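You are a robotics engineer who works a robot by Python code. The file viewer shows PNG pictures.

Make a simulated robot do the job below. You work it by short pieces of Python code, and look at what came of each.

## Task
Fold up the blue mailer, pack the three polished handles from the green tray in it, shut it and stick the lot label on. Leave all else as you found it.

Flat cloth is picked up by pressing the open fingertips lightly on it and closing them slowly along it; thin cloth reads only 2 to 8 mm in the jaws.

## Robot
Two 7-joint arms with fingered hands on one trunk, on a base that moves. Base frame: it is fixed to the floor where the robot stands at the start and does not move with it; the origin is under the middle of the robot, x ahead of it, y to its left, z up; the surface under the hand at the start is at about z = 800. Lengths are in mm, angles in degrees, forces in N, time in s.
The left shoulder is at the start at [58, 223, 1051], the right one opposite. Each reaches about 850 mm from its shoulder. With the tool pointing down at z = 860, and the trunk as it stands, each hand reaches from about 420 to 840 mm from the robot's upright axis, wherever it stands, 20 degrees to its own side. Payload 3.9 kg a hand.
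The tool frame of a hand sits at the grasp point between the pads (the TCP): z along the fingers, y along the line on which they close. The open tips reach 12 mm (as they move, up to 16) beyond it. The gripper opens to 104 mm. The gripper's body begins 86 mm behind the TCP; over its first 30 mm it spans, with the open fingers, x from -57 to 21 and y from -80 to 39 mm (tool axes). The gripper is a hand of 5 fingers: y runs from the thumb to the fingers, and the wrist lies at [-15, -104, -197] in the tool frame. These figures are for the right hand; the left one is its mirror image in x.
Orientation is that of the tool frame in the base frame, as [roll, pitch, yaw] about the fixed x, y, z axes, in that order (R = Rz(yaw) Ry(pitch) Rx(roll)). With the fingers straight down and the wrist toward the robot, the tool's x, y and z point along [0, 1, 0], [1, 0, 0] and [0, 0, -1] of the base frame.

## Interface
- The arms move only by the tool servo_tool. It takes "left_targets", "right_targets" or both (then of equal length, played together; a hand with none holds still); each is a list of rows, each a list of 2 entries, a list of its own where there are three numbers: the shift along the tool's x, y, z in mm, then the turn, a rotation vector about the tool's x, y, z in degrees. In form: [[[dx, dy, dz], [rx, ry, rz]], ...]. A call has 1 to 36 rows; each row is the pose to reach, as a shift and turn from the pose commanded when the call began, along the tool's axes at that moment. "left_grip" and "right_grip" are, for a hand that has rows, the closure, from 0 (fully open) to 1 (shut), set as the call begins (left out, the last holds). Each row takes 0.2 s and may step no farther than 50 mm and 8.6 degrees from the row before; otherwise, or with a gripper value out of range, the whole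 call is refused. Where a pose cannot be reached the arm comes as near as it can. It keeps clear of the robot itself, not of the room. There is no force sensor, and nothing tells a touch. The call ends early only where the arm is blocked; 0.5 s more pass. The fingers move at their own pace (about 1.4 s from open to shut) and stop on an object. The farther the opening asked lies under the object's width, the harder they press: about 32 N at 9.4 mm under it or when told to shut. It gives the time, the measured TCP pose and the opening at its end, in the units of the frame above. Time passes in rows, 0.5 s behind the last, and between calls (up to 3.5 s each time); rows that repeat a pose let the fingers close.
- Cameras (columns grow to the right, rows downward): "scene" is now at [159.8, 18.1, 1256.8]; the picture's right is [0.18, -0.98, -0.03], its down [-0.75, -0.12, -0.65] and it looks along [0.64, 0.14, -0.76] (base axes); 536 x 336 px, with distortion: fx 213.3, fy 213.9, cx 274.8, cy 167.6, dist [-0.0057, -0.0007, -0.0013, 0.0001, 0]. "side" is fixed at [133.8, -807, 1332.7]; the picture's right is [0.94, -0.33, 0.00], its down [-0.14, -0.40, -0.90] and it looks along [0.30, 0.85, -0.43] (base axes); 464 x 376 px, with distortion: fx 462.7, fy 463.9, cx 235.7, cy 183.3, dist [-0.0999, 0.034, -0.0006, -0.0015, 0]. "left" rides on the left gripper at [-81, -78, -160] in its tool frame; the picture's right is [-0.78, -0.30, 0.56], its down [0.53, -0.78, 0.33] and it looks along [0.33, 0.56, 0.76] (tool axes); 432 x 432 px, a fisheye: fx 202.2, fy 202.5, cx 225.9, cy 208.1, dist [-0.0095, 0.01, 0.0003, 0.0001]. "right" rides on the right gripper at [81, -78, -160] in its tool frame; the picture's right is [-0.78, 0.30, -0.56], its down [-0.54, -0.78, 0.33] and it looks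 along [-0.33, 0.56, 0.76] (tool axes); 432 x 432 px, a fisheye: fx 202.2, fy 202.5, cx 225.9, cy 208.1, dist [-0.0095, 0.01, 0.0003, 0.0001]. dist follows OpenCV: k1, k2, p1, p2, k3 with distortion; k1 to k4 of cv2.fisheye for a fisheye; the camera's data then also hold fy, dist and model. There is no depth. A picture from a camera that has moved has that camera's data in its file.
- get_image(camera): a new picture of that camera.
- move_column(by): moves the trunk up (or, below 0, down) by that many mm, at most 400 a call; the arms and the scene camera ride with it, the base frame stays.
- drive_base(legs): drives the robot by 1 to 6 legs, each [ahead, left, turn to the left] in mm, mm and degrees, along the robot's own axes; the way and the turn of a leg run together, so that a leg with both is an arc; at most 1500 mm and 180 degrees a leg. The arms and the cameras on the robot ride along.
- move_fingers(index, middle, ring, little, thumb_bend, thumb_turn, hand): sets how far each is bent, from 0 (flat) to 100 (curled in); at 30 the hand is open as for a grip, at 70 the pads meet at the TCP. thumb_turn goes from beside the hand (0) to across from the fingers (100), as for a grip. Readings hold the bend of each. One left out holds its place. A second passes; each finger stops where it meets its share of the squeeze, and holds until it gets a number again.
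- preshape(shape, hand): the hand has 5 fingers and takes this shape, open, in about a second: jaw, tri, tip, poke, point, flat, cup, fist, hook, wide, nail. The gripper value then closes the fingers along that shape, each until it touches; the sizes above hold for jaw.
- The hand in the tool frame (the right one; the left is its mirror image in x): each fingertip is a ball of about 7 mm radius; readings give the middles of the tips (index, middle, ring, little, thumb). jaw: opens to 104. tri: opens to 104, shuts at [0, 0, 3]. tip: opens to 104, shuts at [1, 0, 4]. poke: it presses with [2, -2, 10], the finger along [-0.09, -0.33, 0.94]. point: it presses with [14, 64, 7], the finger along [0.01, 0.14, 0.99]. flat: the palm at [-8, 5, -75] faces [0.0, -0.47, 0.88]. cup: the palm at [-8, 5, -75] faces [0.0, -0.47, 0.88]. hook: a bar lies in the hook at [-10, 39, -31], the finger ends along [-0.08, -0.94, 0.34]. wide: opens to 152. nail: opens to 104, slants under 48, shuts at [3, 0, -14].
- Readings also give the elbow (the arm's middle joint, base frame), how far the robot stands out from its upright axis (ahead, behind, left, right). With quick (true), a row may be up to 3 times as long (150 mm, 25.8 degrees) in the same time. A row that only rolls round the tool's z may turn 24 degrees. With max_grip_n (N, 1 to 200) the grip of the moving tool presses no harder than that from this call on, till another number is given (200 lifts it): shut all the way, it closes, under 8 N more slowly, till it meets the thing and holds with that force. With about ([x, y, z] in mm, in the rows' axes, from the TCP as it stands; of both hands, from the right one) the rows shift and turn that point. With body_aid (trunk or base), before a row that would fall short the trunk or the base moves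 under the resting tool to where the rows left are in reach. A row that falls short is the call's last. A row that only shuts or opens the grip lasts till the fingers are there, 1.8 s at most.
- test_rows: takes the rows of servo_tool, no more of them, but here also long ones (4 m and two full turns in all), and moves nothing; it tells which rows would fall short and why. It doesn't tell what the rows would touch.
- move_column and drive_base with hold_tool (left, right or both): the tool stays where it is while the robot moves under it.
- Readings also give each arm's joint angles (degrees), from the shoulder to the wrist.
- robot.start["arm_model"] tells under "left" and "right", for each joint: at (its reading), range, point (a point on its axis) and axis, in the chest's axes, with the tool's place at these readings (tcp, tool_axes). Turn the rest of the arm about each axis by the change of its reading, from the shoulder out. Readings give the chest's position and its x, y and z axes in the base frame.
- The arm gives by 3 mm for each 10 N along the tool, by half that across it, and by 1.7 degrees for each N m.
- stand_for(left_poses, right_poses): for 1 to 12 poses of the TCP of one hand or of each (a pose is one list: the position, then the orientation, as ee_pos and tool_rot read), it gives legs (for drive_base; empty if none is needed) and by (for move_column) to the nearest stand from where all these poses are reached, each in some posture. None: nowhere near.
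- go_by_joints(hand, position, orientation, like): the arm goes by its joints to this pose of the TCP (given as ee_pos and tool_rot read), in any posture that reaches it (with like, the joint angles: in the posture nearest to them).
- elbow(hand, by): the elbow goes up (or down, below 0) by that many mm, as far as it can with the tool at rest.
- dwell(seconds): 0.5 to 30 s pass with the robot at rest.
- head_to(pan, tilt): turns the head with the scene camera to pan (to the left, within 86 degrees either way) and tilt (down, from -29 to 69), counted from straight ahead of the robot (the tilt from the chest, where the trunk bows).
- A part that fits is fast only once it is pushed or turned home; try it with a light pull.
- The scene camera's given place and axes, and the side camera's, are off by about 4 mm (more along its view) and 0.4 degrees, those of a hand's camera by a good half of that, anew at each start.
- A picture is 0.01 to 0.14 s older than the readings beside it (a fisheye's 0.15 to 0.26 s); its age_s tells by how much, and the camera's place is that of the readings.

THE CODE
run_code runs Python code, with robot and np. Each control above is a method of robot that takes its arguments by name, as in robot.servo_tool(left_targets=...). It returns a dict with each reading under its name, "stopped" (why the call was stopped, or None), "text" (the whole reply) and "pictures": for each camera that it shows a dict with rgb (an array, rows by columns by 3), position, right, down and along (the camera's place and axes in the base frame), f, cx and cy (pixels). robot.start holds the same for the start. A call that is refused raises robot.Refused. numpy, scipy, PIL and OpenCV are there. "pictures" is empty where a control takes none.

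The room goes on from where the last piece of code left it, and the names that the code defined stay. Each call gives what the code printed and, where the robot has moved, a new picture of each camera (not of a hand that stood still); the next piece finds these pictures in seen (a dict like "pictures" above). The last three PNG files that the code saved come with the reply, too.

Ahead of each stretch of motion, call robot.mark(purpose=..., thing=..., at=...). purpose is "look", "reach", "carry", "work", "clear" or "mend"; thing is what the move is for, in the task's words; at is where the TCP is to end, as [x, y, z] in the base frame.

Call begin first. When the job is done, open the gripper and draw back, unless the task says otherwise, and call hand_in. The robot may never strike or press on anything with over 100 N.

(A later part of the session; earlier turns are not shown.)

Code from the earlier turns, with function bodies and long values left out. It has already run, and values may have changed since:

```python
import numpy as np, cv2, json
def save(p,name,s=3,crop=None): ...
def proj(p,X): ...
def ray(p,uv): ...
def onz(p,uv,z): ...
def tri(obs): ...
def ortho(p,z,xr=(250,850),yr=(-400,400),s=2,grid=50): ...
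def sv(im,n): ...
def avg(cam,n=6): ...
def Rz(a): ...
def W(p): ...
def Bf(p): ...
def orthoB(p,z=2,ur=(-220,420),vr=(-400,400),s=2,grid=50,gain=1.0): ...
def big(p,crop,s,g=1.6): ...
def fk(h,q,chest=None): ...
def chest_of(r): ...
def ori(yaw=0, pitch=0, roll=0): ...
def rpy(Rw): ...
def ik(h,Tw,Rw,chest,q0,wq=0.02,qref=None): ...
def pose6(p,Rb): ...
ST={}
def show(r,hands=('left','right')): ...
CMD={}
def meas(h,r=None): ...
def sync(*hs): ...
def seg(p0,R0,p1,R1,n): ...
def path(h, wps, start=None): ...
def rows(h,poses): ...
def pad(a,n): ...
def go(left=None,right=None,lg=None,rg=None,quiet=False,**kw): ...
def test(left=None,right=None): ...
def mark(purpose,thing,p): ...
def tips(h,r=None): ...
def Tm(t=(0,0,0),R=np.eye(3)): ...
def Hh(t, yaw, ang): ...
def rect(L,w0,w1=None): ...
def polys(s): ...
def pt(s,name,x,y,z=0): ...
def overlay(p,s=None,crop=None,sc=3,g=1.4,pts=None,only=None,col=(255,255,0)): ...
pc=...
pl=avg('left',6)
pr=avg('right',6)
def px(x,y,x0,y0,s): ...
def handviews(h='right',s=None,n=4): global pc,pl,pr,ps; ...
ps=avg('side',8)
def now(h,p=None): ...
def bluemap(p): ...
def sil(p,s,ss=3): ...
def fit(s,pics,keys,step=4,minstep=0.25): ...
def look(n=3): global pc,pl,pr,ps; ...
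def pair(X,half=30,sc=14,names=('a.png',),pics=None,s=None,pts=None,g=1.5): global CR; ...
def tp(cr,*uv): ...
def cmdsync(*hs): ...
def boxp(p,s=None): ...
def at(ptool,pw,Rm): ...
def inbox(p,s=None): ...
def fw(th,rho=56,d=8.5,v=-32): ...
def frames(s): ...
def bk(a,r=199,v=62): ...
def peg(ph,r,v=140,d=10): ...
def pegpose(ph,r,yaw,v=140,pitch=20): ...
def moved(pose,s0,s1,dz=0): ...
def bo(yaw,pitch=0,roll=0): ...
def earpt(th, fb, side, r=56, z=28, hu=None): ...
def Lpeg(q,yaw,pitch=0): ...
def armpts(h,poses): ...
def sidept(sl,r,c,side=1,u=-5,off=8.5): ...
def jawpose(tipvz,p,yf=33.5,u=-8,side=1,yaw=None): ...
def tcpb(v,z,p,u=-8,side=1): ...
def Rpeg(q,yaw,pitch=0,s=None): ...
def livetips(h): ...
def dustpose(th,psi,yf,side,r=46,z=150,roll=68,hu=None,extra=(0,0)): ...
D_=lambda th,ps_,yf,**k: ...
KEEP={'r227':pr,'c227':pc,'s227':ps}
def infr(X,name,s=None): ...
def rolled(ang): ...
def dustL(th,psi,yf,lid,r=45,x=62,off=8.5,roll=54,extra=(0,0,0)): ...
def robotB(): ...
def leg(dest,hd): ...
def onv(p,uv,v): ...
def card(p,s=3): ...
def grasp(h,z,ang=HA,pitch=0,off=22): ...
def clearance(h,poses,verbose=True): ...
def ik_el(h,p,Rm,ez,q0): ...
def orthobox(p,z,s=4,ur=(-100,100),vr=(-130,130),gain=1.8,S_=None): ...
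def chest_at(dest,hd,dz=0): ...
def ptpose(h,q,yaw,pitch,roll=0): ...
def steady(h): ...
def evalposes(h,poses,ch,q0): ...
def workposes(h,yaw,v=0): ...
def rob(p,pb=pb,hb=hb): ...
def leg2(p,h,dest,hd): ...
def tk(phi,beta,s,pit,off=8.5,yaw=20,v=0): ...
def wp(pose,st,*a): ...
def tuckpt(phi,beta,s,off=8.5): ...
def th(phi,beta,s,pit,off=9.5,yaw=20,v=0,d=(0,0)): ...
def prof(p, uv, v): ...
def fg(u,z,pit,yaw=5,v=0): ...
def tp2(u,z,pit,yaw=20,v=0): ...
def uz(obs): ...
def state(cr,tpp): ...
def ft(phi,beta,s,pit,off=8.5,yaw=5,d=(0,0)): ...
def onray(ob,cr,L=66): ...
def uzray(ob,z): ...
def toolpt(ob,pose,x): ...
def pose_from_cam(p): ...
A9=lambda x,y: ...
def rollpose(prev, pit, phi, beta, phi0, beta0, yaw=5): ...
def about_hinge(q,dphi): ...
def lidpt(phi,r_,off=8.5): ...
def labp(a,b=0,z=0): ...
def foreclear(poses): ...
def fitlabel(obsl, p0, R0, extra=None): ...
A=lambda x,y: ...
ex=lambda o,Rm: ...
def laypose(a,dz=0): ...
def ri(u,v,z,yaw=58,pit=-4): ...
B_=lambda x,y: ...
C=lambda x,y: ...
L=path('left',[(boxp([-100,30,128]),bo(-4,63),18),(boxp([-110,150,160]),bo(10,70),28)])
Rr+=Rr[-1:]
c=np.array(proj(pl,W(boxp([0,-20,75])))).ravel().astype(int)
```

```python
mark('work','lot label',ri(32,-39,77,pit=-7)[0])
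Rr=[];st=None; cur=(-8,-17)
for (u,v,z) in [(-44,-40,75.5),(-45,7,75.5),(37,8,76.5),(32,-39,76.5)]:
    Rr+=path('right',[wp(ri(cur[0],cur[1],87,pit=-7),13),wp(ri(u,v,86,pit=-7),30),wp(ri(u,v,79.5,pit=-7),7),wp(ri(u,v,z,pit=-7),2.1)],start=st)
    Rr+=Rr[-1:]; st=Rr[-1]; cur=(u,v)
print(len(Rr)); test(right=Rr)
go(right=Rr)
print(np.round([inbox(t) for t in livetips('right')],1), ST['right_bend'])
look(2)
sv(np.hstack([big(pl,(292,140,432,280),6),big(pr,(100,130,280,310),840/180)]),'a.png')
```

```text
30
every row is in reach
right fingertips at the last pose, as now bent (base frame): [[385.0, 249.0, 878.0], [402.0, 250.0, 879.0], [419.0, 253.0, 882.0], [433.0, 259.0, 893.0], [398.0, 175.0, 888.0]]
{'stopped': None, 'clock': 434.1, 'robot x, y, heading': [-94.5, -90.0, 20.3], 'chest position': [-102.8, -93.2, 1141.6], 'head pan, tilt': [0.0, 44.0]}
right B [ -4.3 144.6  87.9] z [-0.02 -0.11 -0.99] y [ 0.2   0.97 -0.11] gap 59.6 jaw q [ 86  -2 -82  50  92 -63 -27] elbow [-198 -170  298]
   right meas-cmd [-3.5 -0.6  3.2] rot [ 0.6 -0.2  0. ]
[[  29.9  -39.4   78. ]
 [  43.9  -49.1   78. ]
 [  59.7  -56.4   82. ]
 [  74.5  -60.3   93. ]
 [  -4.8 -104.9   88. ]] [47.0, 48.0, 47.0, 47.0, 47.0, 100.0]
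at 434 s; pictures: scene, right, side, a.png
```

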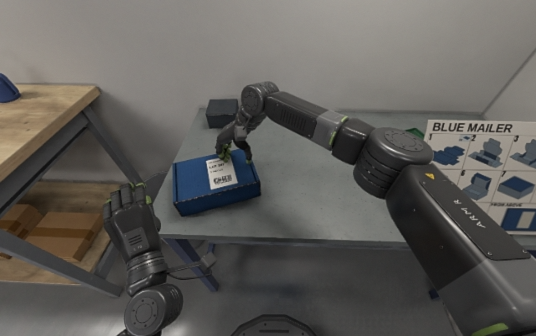

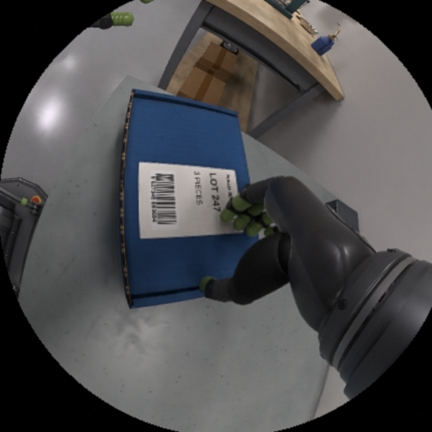

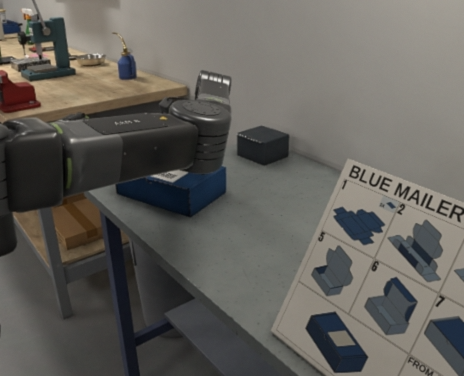

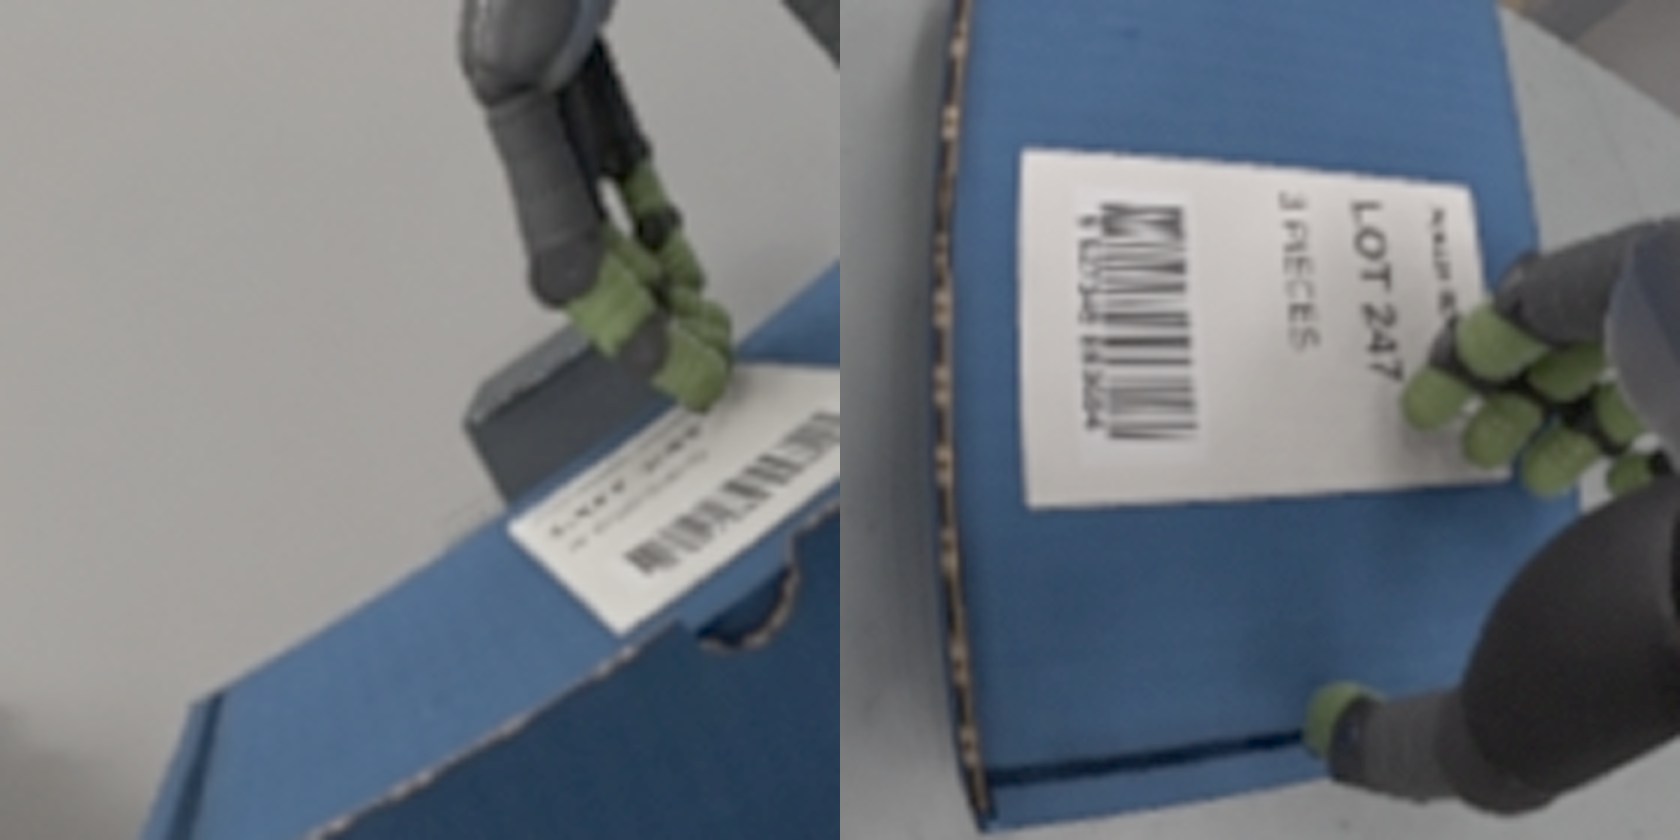

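```python
pl0,pc0,ps0=pl,pc,ps
mark('work','lot label',ri(16,-37,77,pit=-7)[0])
Rr=path('right',[wp(ri(16,-37,76.8,pit=-7),4)])
go(right=Rr)
print(np.round([inbox(t) for t in livetips('right')],1), ST['right_bend'])
look(3)
a=big(pl0,(292,160,432,350),4); b=big(pl,(292,160,432,350),4)
d=np.clip(128+2*(b.astype(int)-a.astype(int)),0,255).astype(np.uint8)
sv(np.hstack([a,b,d]),'a.png')
```

```text
{'stopped': None, 'clock': 435.4, 'robot x, y, heading': [-94.5, -89.9, 20.3], 'chest position': [-102.4, -92.9, 1141.6], 'head pan, tilt': [0.0, 44.0]}
right B [-18.  141.8  89.8] z [-0.02 -0.11 -0.99] y [ 0.2   0.97 -0.11] gap 60.5 jaw q [ 86   1 -83  57  90 -63 -23] elbow [-196 -187  294]
   right meas-cmd [-1.5  0.3  4.8] rot [ 0.5 -0.4 -0.1]
[[  14.5  -36.3   78. ]
 [  29.2  -45.2   78. ]
 [  43.2  -54.9   82. ]
 [  57.9  -58.8   94. ]
 [ -20.  -103.2   88. ]] [46.0, 46.0, 47.0, 47.0, 47.0, 100.0]
at 435 s; pictures: scene, right, side, a.png
```

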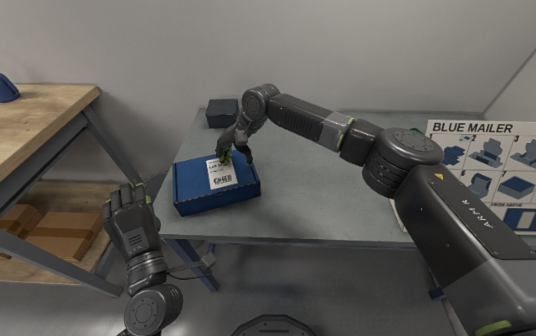

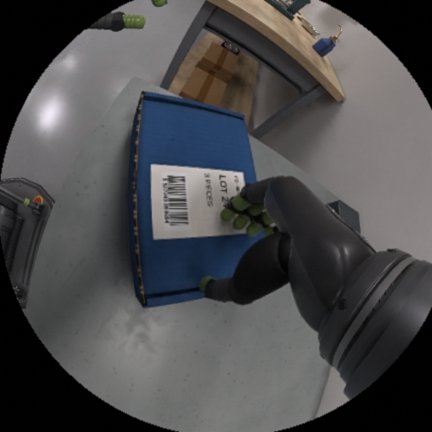

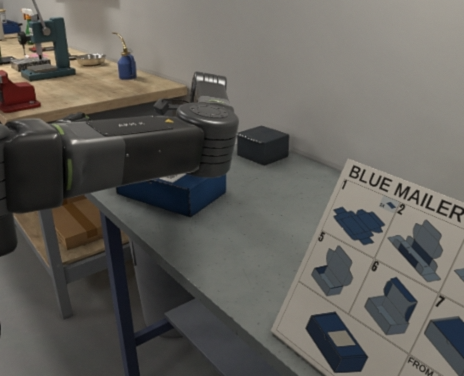

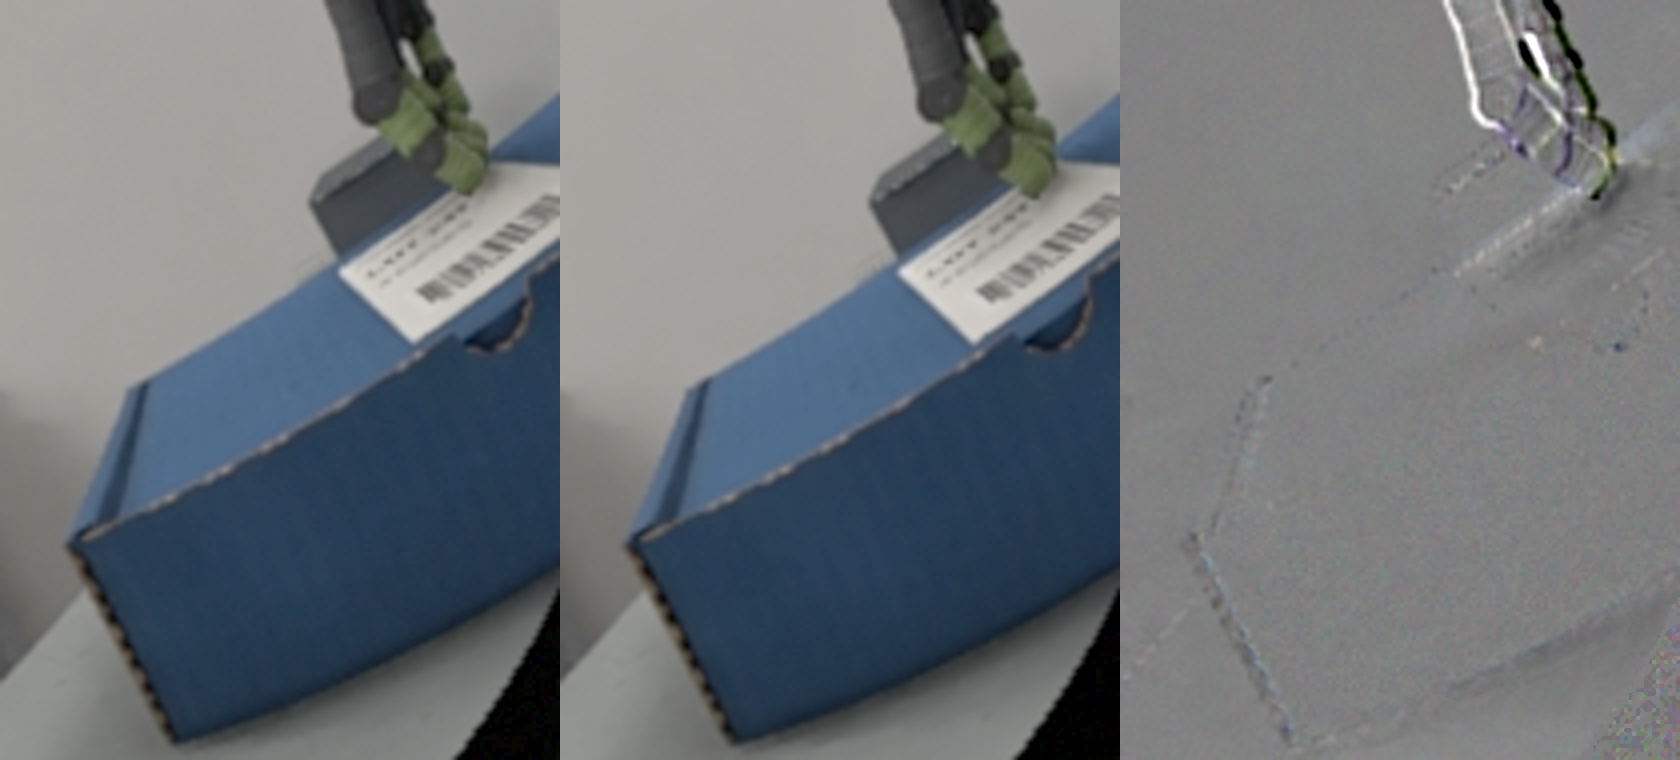

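```python
print(KEEP)
p,Rm=CMD['right']
Rr=path('right',[(p+[0,0,25],None,13),(p+[-15,-25,90],bo(50,-2),28),(p+[-50,-100,150],bo(30,10),30)])
armpts('right',Rr[::2]+Rr[-1:]); test(right=Rr)
```

```text
74,  0.4233, -0.8409]), 'along': array([0.669 , 0.7362, 0.1022]), 'f': 202.2, 'cx': 225.9, 'cy': 208.1, 'fy': 202.5, 'dist': array([-0.0095,  0.01  ,  0.0003,  0.0001]), 'model': 'fisheye', 'age_s': 0.24, 'rgb': array([[[0, 0, 0],
        [1, 0, 0],
        [0, 1, 0],
        ...,
        [1, 0, 0],
        [1, 1, 1],
        [0, 0, 0]],

       [[0, 0, 1],
        [0, 1, 1],
        [0, 1, 0],
        ...,
        [0, 1, 0],
        [0, 0, 0],
        [0, 1, 0]],

       [[1, 1, 1],
        [0, 0, 0],
        [0, 0, 0],
        ...,
        [0, 0, 0],
        [0, 0, 0],
        [0, 0, 0]],

       ...,

       [[0, 1, 1],
        [0, 0, 0],
        [1, 1, 1],
        ...,
        [1, 0, 0],
        [0, 0, 0],
        [0, 1, 0]],

       [[0, 1, 0],
        [1, 1, 1],
        [0, 1, 1],
        ...,
        [1, 1, 1],
        [0, 0, 0],
        [0, 0, 0]],

       [[0, 0, 0],
        [0, 0, 1],
        [0, 0, 1],
        ...,
        [0, 0, 1],
        [0, 0, 0],
        [0, 0, 1]]], shape=(432, 432, 3), dtype=uint8)}, 'r416': {'position': array([ 370.1,   13. , 1078.6]), 'right': array([0.7507, 0.3237, 0.5759]), 'down': array([ 0.6061, -0.6842, -0.4056]), 'along': array([ 0.2627,  0.6535, -0.7099]), 'f': 202.2, 'cx': 225.9, 'cy': 208.1, 'fy': 202.5, 'dist': array([-0.0095,  0.01  ,  0.0003,  0.0001]), 'model': 'fisheye', 'age_s': 0.173, 'rgb': array([[[1, 1, 1],
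        [0, 0, 0],
        [0, 0, 0],
        ...,
        [1, 0, 1],
        [0, 0, 0],
        [1, 1, 1]],

       [[0, 0, 0],
        [1, 0, 0],
        [1, 1, 1],
        ...,
        [0, 0, 0],
        [0, 0, 0],
        [0, 0, 1]],

       [[1, 0, 1],
        [1, 0, 0],
        [0, 0, 0],
        ...,
        [0, 1, 0],
        [0, 0, 0],
        [0, 0, 0]],

       ...,

       [[0, 0, 0],
        [0, 0, 0],
        [0, 1, 0],
        ...,
        [0, 0, 0],
        [0, 1, 1],
        [0, 0, 0]],

       [[0, 1, 0],
        [0, 0, 0],
        [0, 0, 0],
        ...,
        [1, 0, 0],
        [1, 1, 0],
        [0, 0, 0]],

       [[1, 1, 1],
        [1, 1, 1],
        [0, 0, 1],
        ...,
        [0, 0, 0],
        [1, 0, 0],
        [0, 0, 0]]], shape=(432, 432, 3), dtype=uint8)}, 'c416': {'position': array([   9. ,  -53.1, 1347.2]), 'right': array([ 0.3464, -0.9381,  0.    ]), 'down': array([-0.6964, -0.2572, -0.6699]), 'along': array([ 0.6285,  0.2321, -0.7424]), 'f': 213.3, 'cx': 274.8, 'cy': 167.6, 'fy': 213.9, 'dist': array([-0.0057, -0.0007, -0.0013,  0.0001,  0.    ]), 'model': 'radial', 'age_s': 0.049, 'rgb': array([[[152, 147, 141],
        [152, 148, 141],
        [152, 147, 141],
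        ...,
        [138, 134, 128],
        [138, 134, 127],
        [137, 133, 127]],

       [[152, 147, 141],
        [152, 147, 141],
        [152, 147, 142],
        ...,
        [138, 134, 128],
        [137, 133, 127],
        [137, 134, 128]],

       [[153, 148, 142],
        [151, 147, 141],
        [152, 148, 142],
        ...,
        [138, 134, 128],
        [137, 134, 127],
        [137, 134, 127]],

       ...,

       [[127, 126, 124],
        [127, 127, 124],
        [127, 127, 124],
        ...,
        [ 27,  27,  27],
        [ 28,  28,  28],
        [ 29,  29,  29]],

       [[128, 128, 125],
        [129, 129, 125],
        [128, 127, 124],
        ...,
        [ 27,  26,  26],
        [ 28,  27,  27],
        [ 28,  28,  28]],

       [[130, 130, 126],
        [130, 129, 125],
        [128, 128, 125],
        ...,
        [ 26,  25,  25],
        [ 26,  26,  25],
        [ 27,  27,  27]]], shape=(336, 536, 3), dtype=uint8)}, 'l419': {'position': array([199.8,  66. , 912.5]), 'right': array([ 0.6605, -0.5301, -0.5317]), 'down': array([-0.3358,  0.4249, -0.8407]), 'along': array([0.6716, 0.7338, 0.1026]), 'f': 202.2, 'cx': 225.9, 'cy': 208.1, 'fy': 202.5, 'dist': array([-0.0095,  0.01  ,  0.0003,  0.0001]), 'model': 'fisheye', 'age_s': 0.23, 'rgb': array([[[0, 0, 0],
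        [1, 1, 1],
        [0, 0, 0],
        ...,
        [0, 1, 1],
        [0, 0, 1],
        [0, 1, 2]],

       [[0, 0, 0],
        [1, 1, 1],
        [0, 0, 0],
        ...,
        [0, 0, 0],
        [0, 0, 0],
        [0, 1, 1]],

       [[0, 0, 0],
        [0, 0, 0],
        [1, 1, 1],
        ...,
        [0, 0, 0],
        [0, 0, 0],
        [0, 0, 0]],

       ...,

       [[0, 1, 0],
        [0, 0, 0],
        [0, 0, 0],
        ...,
        [1, 0, 1],
        [1, 1, 0],
        [1, 0, 1]],

       [[0, 0, 0],
        [0, 1, 1],
        [1, 1, 0],
        ...,
        [1, 0, 0],
        [1, 0, 0],
        [1, 0, 1]],

       [[1, 0, 1],
        [1, 0, 0],
        [1, 1, 1],
        ...,
        [1, 0, 0],
        [1, 1, 0],
        [1, 1, 1]]], shape=(432, 432, 3), dtype=uint8)}, 'r419': {'position': array([ 318.3,  163.3, 1071.7]), 'right': array([0.7367, 0.4128, 0.5356]), 'down': array([ 0.616 , -0.7363, -0.28  ]), 'along': array([ 0.2788,  0.5362, -0.7967]), 'f': 202.2, 'cx': 225.9, 'cy': 208.1, 'fy': 202.5, 'dist': array([-0.0095,  0.01  ,  0.0003,  0.0001]), 'model': 'fisheye', 'age_s': 0.164, 'rgb': array([[[0, 0, 0],
        [0, 1, 1],
        [0, 0, 0],
        ...,
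        [1, 0, 0],
        [1, 0, 0],
        [1, 0, 1]],

       [[0, 0, 1],
        [0, 0, 0],
        [0, 1, 1],
        ...,
        [1, 0, 1],
        [1, 0, 0],
        [1, 0, 0]],

       [[0, 0, 1],
        [1, 1, 1],
        [0, 0, 0],
        ...,
        [0, 0, 0],
        [1, 1, 1],
        [1, 0, 0]],

       ...,

       [[1, 1, 0],
        [0, 0, 0],
        [0, 0, 0],
        ...,
        [1, 0, 1],
        [0, 0, 0],
        [0, 0, 0]],

       [[0, 1, 0],
        [0, 1, 0],
        [0, 1, 0],
        ...,
        [0, 0, 0],
        [0, 0, 0],
        [1, 0, 1]],

       [[0, 0, 0],
        [0, 0, 0],
        [0, 0, 0],
        ...,
        [1, 0, 1],
        [0, 0, 0],
        [0, 0, 0]]], shape=(432, 432, 3), dtype=uint8)}, 'c419': {'position': array([   8.1,  -52.2, 1347.6]), 'right': array([ 3.464e-01, -9.381e-01,  9.000e-04]), 'down': array([-0.6959, -0.2576, -0.6704]), 'along': array([ 0.6291,  0.2316, -0.742 ]), 'f': 213.3, 'cx': 274.8, 'cy': 167.6, 'fy': 213.9, 'dist': array([-0.0057, -0.0007, -0.0013,  0.0001,  0.    ]), 'model': 'radial', 'age_s': 0.039, 'rgb': array([[[153, 148, 142],
        [152, 147, 141],
        [153, 148, 142],
        ...,
        [137, 133, 127],
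        [137, 133, 127],
        [137, 133, 127]],

       [[153, 148, 143],
        [153, 148, 142],
        [153, 147, 142],
        ...,
        [137, 134, 127],
        [137, 133, 127],
        [137, 132, 126]],

       [[154, 149, 143],
        [154, 149, 143],
        [153, 147, 142],
        ...,
        [137, 133, 127],
        [137, 133, 127],
        [136, 133, 126]],

       ...,

       [[127, 127, 124],
        [127, 127, 124],
        [127, 127, 124],
        ...,
        [ 12,  11,  11],
        [ 10,  10,  10],
        [  9,   9,   9]],

       [[129, 128, 125],
        [128, 128, 125],
        [127, 126, 124],
        ...,
        [ 11,  11,  11],
        [  9,   9,   9],
        [  8,   8,   8]],

       [[130, 129, 127],
        [128, 128, 126],
        [126, 126, 124],
        ...,
        [ 14,  14,  14],
        [ 15,  14,  14],
        [ 14,  14,  14]]], shape=(336, 536, 3), dtype=uint8)}}
[ 86   0 -83  56  91 -64 -23] err 0.0 elbow [-196. -185.  300.] wrist [-18.  60. 306.]
[ 89   4 -82  63  91 -64 -17] err 0.0 elbow [-193. -207.  314.] wrist [-28.  46. 338.]
[ 92  10 -80  74  89 -64  -5] err 0.0 elbow [-193. -244.  332.] wrist [-50.  20. 376.]
[ 93  22 -79  92  80 -61  14] err 0.0 elbow [-204. -307.  337.] wrist [-96. -30. 395.]
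[ 93  31 -76 106  70 -62  31] err 0.0 elbow [-222. -357.  339.] wrist [-142.  -74.  411.]
[ 93  31 -76 106  70 -62  31] err 0.0 elbow [-222. -357.  339.] wrist [-142.  -74.  411.]
every row is in reach
right fingertips at the last pose, as now bent (base frame): [[372.0, 132.0, 1039.0], [388.0, 125.0, 1039.0], [403.0, 117.0, 1043.0], [417.0, 113.0, 1055.0], [349.0, 60.0, 1027.0]]
at 435 s; pictures: scene, side
```

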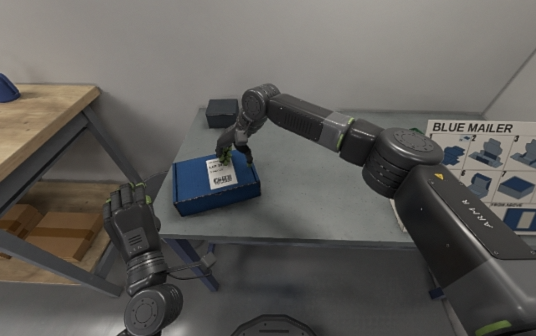

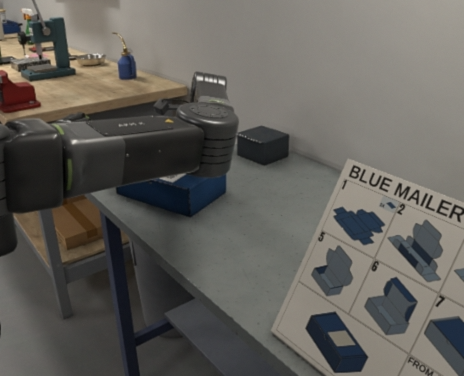

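```python
X,e=tri([(pc,(428,120)),(ps,(348,158))]); print('card top corner',Bf(X).round(),e)
p,Rm=CMD['right']
up=path('right',[(p+[0,0,25],None,13)])
R2=path('right',[(p+[-12,-20,90],bo(52,-2),28),(p+[-30,-65,150],bo(42,6),28)],start=up[-1])
armpts('right',R2[-1:])
assert Bf(X)[2]<260
mark('clear','lot label',R2[-1][0])
go(right=up,quiet=True)
go(left=[CMD['left']],right=R2,lg=0,rg=0,max_grip_n=200)
look(3)
c=np.array(proj(pc,W(boxp([0,0,50])))).ravel().astype(int); sv(big(pc,(c[0]-70,c[1]-55,c[0]+70,c[1]+55),7),'a.png')
c=np.array(proj(ps,W(boxp([0,0,50])))).ravel().astype(int); sv(big(ps,(c[0]-80,c[1]-55,c[0]+80,c[1]+55),7),'b.png')
sv(np.hstack([big(pl,(0,0,432,432),2),big(pr,(0,0,432,432),2)]),'c.png')
```

```text
card top corner [ -24. -326.  261.] [array([ 0.5, -1.5]), array([-1.1,  2. ])]
[ 93  22 -75  91  83 -63   9] err 0.0 elbow [-204. -311.  342.] wrist [-91. -41. 420.]
Traceback (most recent call last):
  File "code211", line 6, in <module>
    assert Bf(X)[2]<260
           ^^^^^^^^^^^^
AssertionError
at 435 s; pictures: none, as the robot has not moved
```

```python
mark('clear','lot label',R2[-1][0])
go(right=up,quiet=True)
go(left=[CMD['left']],right=R2+R2[-1:],lg=0,rg=0,max_grip_n=200)
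look(3)
c=np.array(proj(pc,W(boxp([0,0,50])))).ravel().astype(int); sv(big(pc,(c[0]-70,c[1]-55,c[0]+70,c[1]+55),7),'a.png')
c=np.array(proj(ps,W(boxp([0,0,50])))).ravel().astype(int); sv(big(ps,(c[0]-80,c[1]-55,c[0]+80,c[1]+55),7),'b.png')
sv(np.hstack([big(pl,(0,0,432,432),2),big(pr,(0,0,432,432),2)]),'c.png')
```

```text
{'stopped': None, 'clock': 438.6, 'robot x, y, heading': [-94.5, -89.9, 20.3], 'chest position': [-103.1, -94.3, 1138.5], 'head pan, tilt': [0.0, 44.0]}
left B [-199.7  310.6  157.9] z [ 0.81  0.47 -0.34] y [0.29 0.17 0.94] gap 97.2 jaw q [-22  21 -17 140 -87 -53  80] elbow [-667  332   54]
right B [-48.2  75.6 235. ] z [ 0.05  0.09 -0.99] y [0.46 0.88 0.11] gap 103.3 jaw q [ 96  23 -78  91  85 -60  10] elbow [-207 -314  356]
   left meas-cmd [-1.2  1.  -2.1] rot [ 0.2 -0.2 -0.3]
   right meas-cmd [-1.7 -0.8  0. ] rot [ 0.1 -0.2  0. ]
at 440 s; pictures: scene, right, left, side, a.png, b.png, c.png
```

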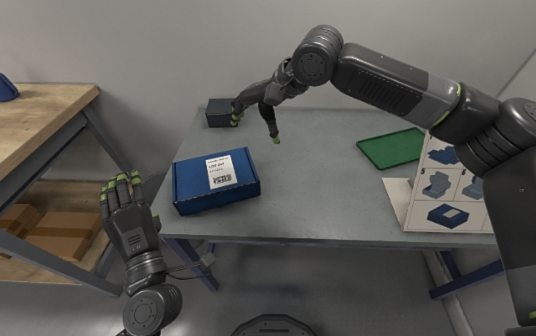

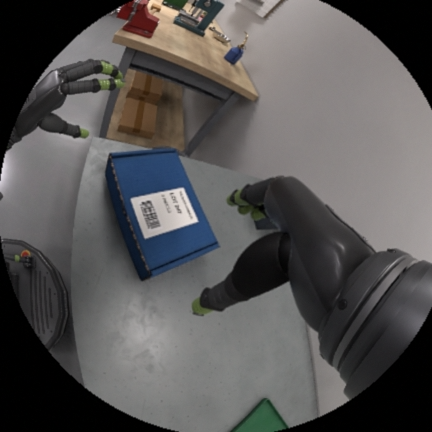

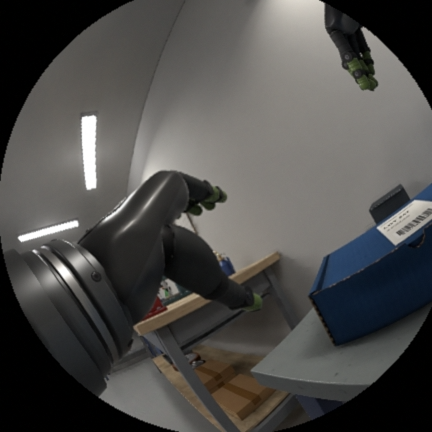

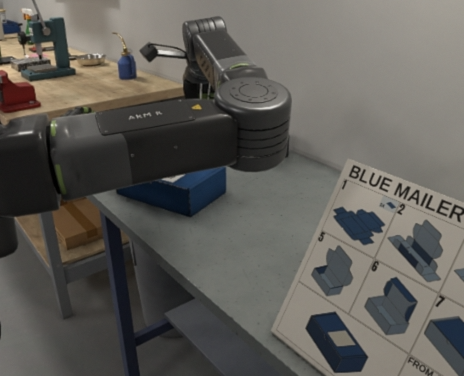

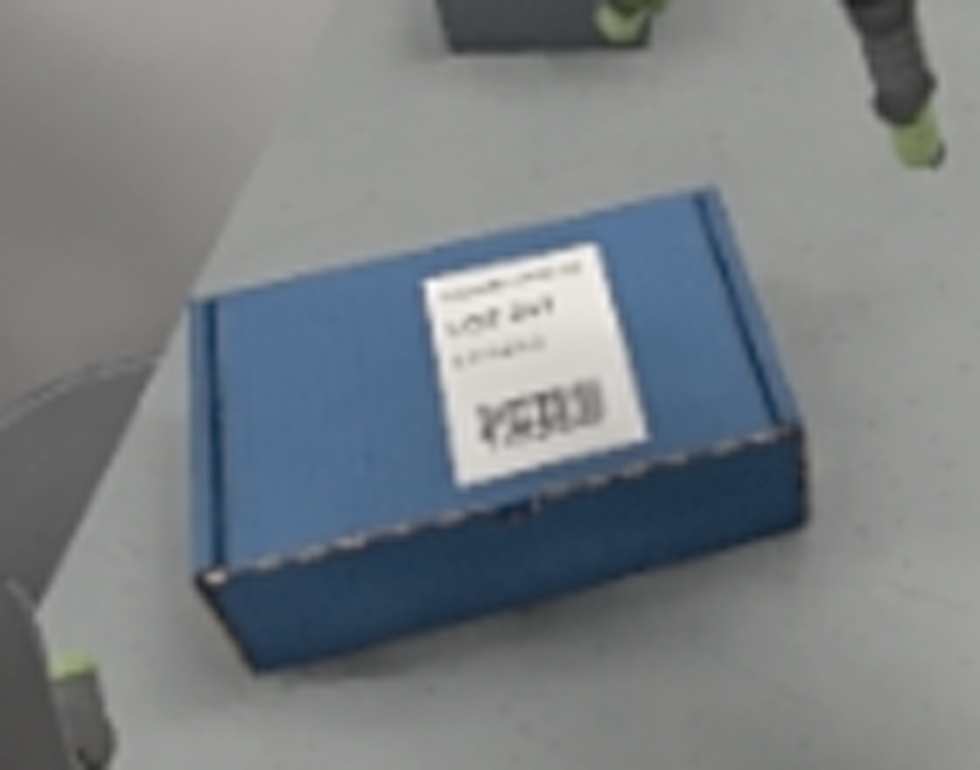

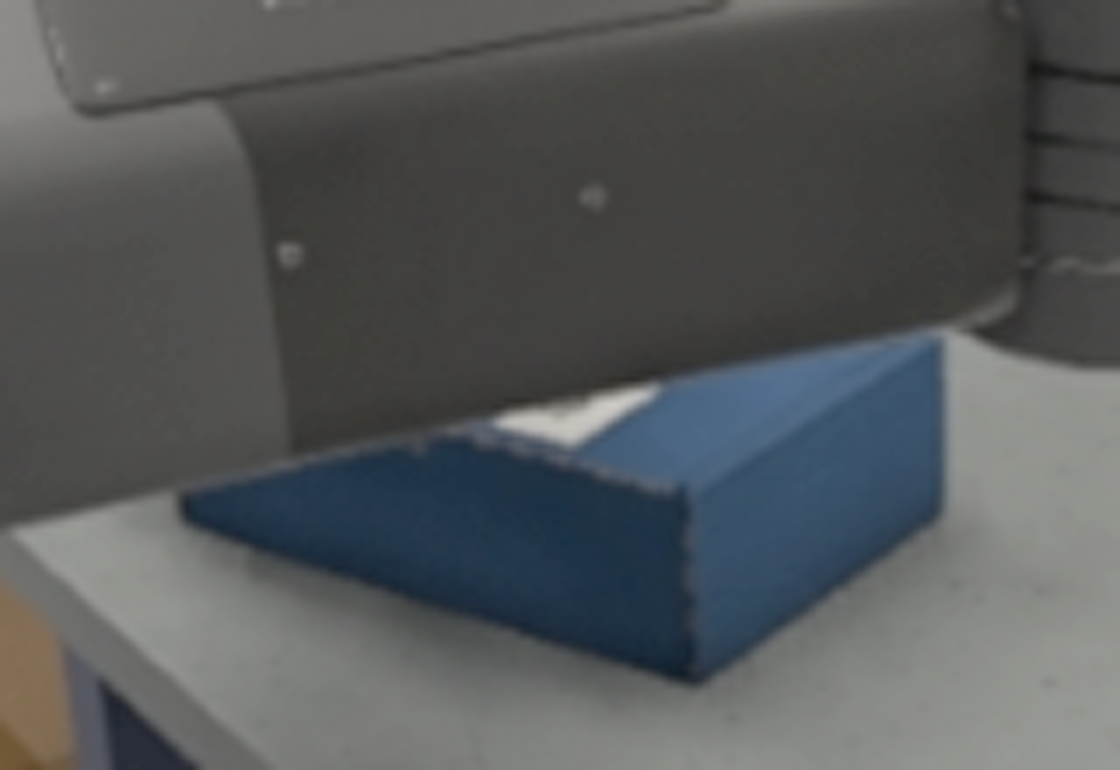

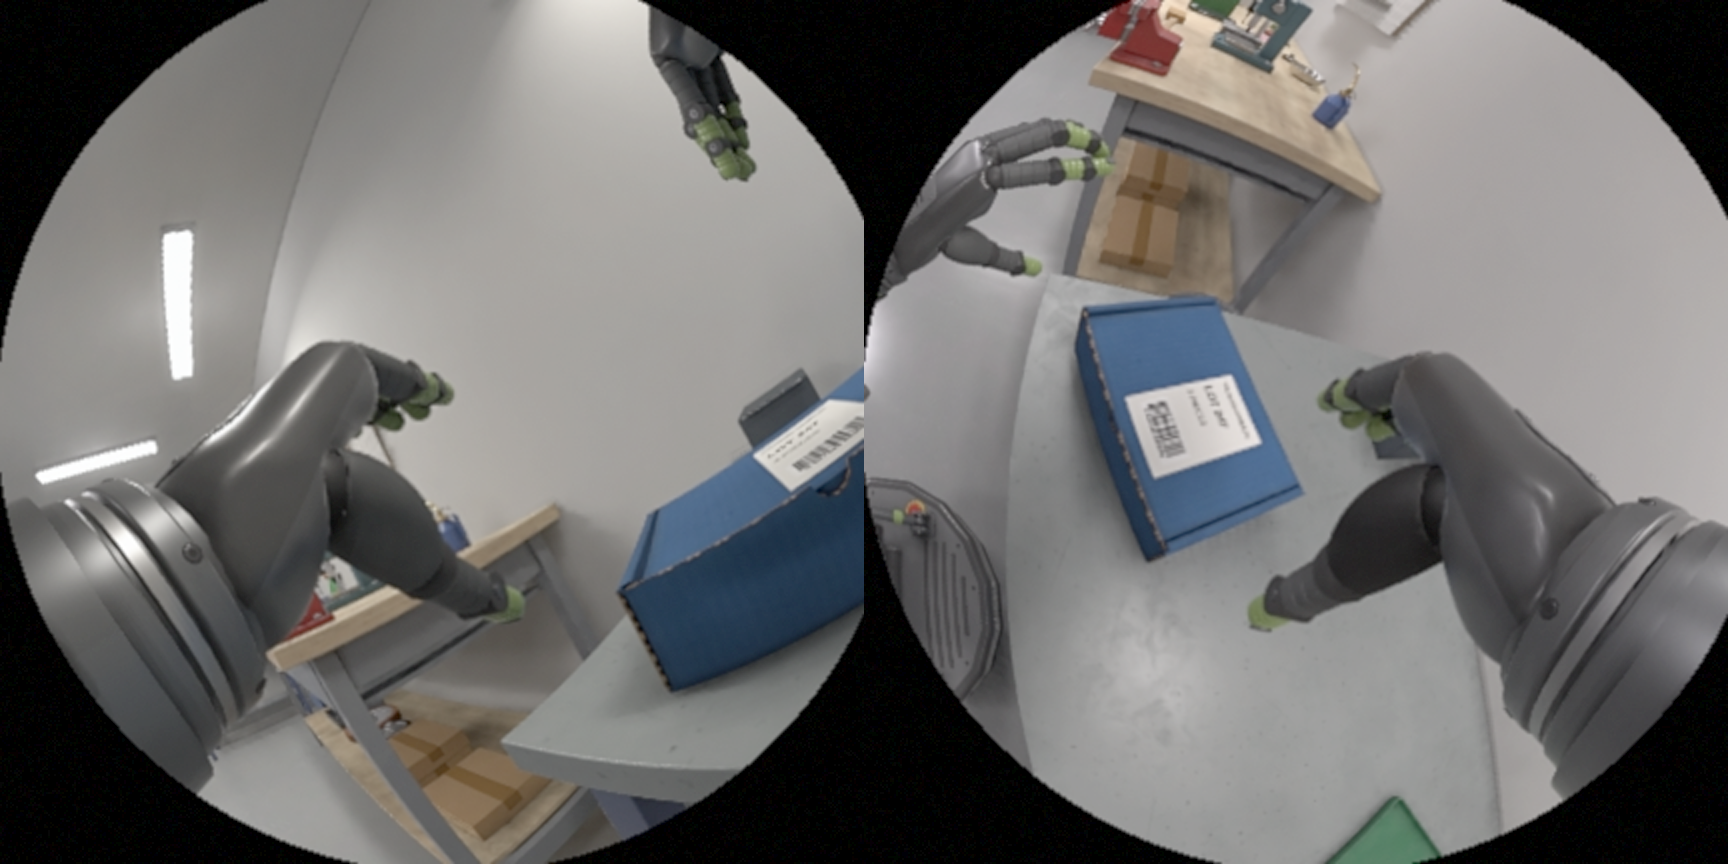

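```python
s0=robot.start['pictures']
sv(np.hstack([big(s0['side'],(0,0,464,376),1.8,1.3),big(ps,(0,0,464,376),1.8,1.3)]),'a.png')
def top(p,z=0,s=0.9):
    us=420-np.arange(int(660*s))/s; vs=420-np.arange(int(1100*s))/s
    V,U=np.meshgrid(vs,us); uv=proj(p,W(np.stack([U,V,np.full_like(U,z)],-1))).astype(np.float32)
    return (255*(cv2.remap(p['rgb'],uv[...,0],uv[...,1],cv2.INTER_CUBIC)/255.)**(1/1.4)).astype(np.uint8)
sv(np.vstack([top(s0['scene']),top(pc)]),'b.png')
```

```text
at 440 s; pictures: a.png, b.png
```

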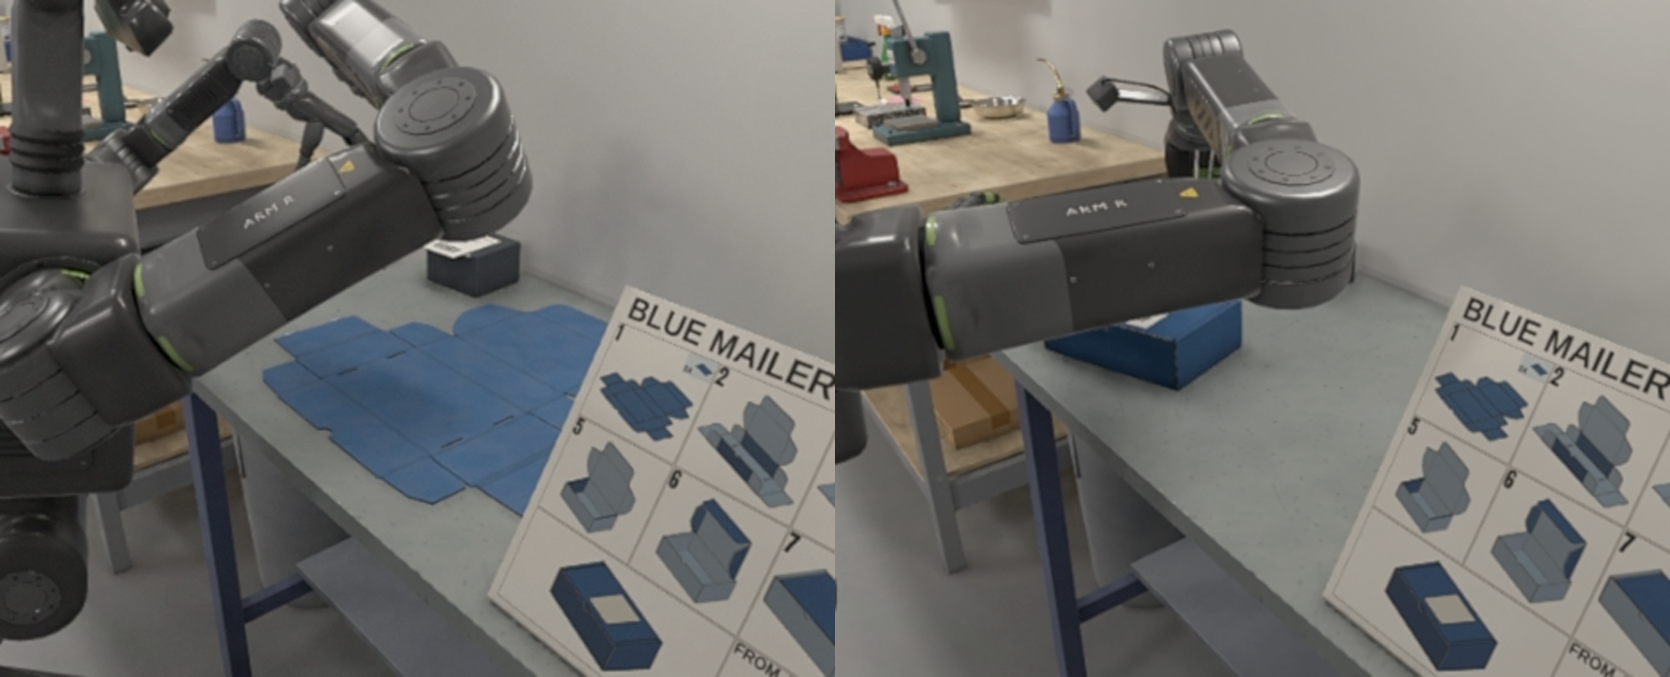

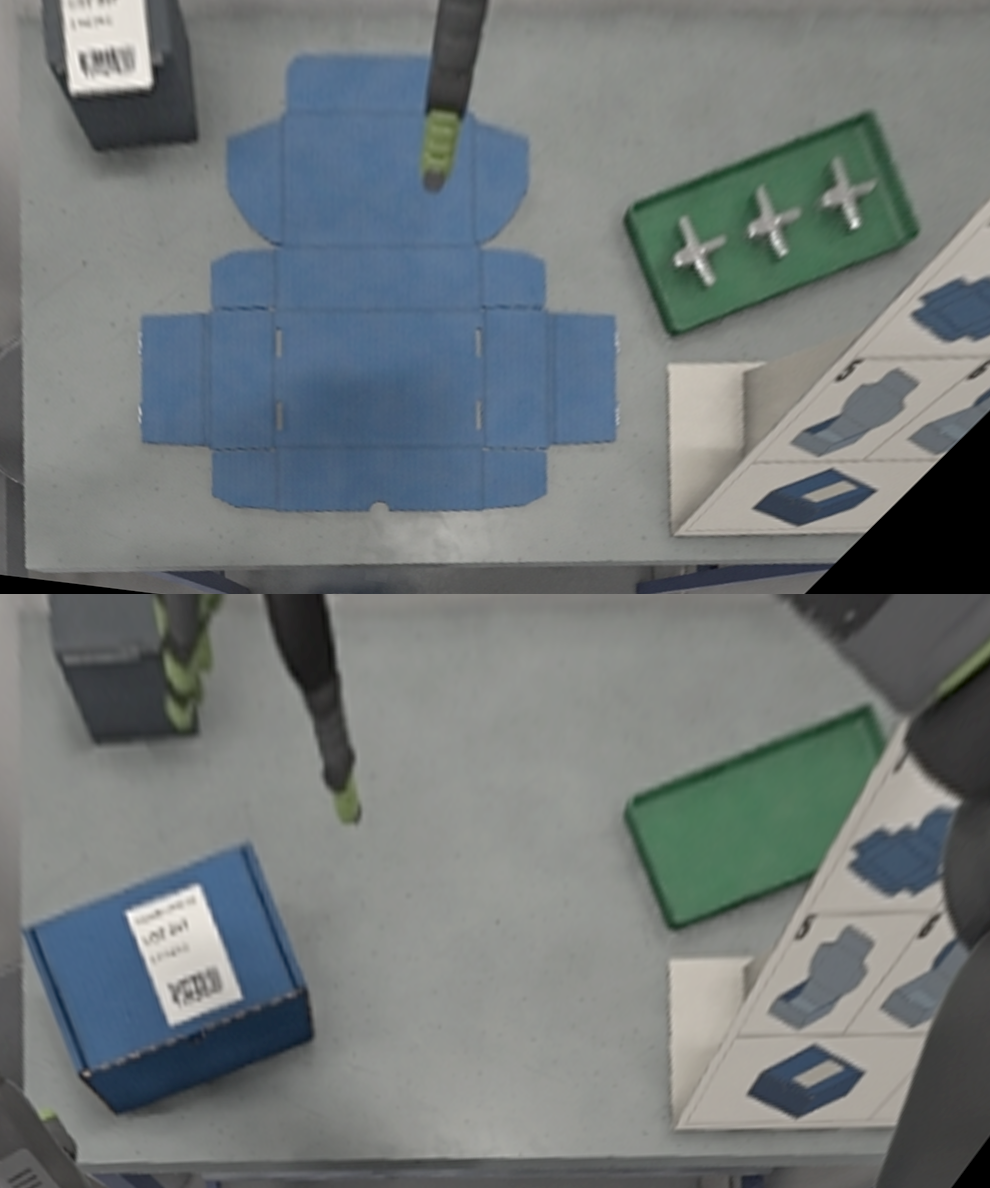

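Request:
hand_in()

```text
Handed in.
```

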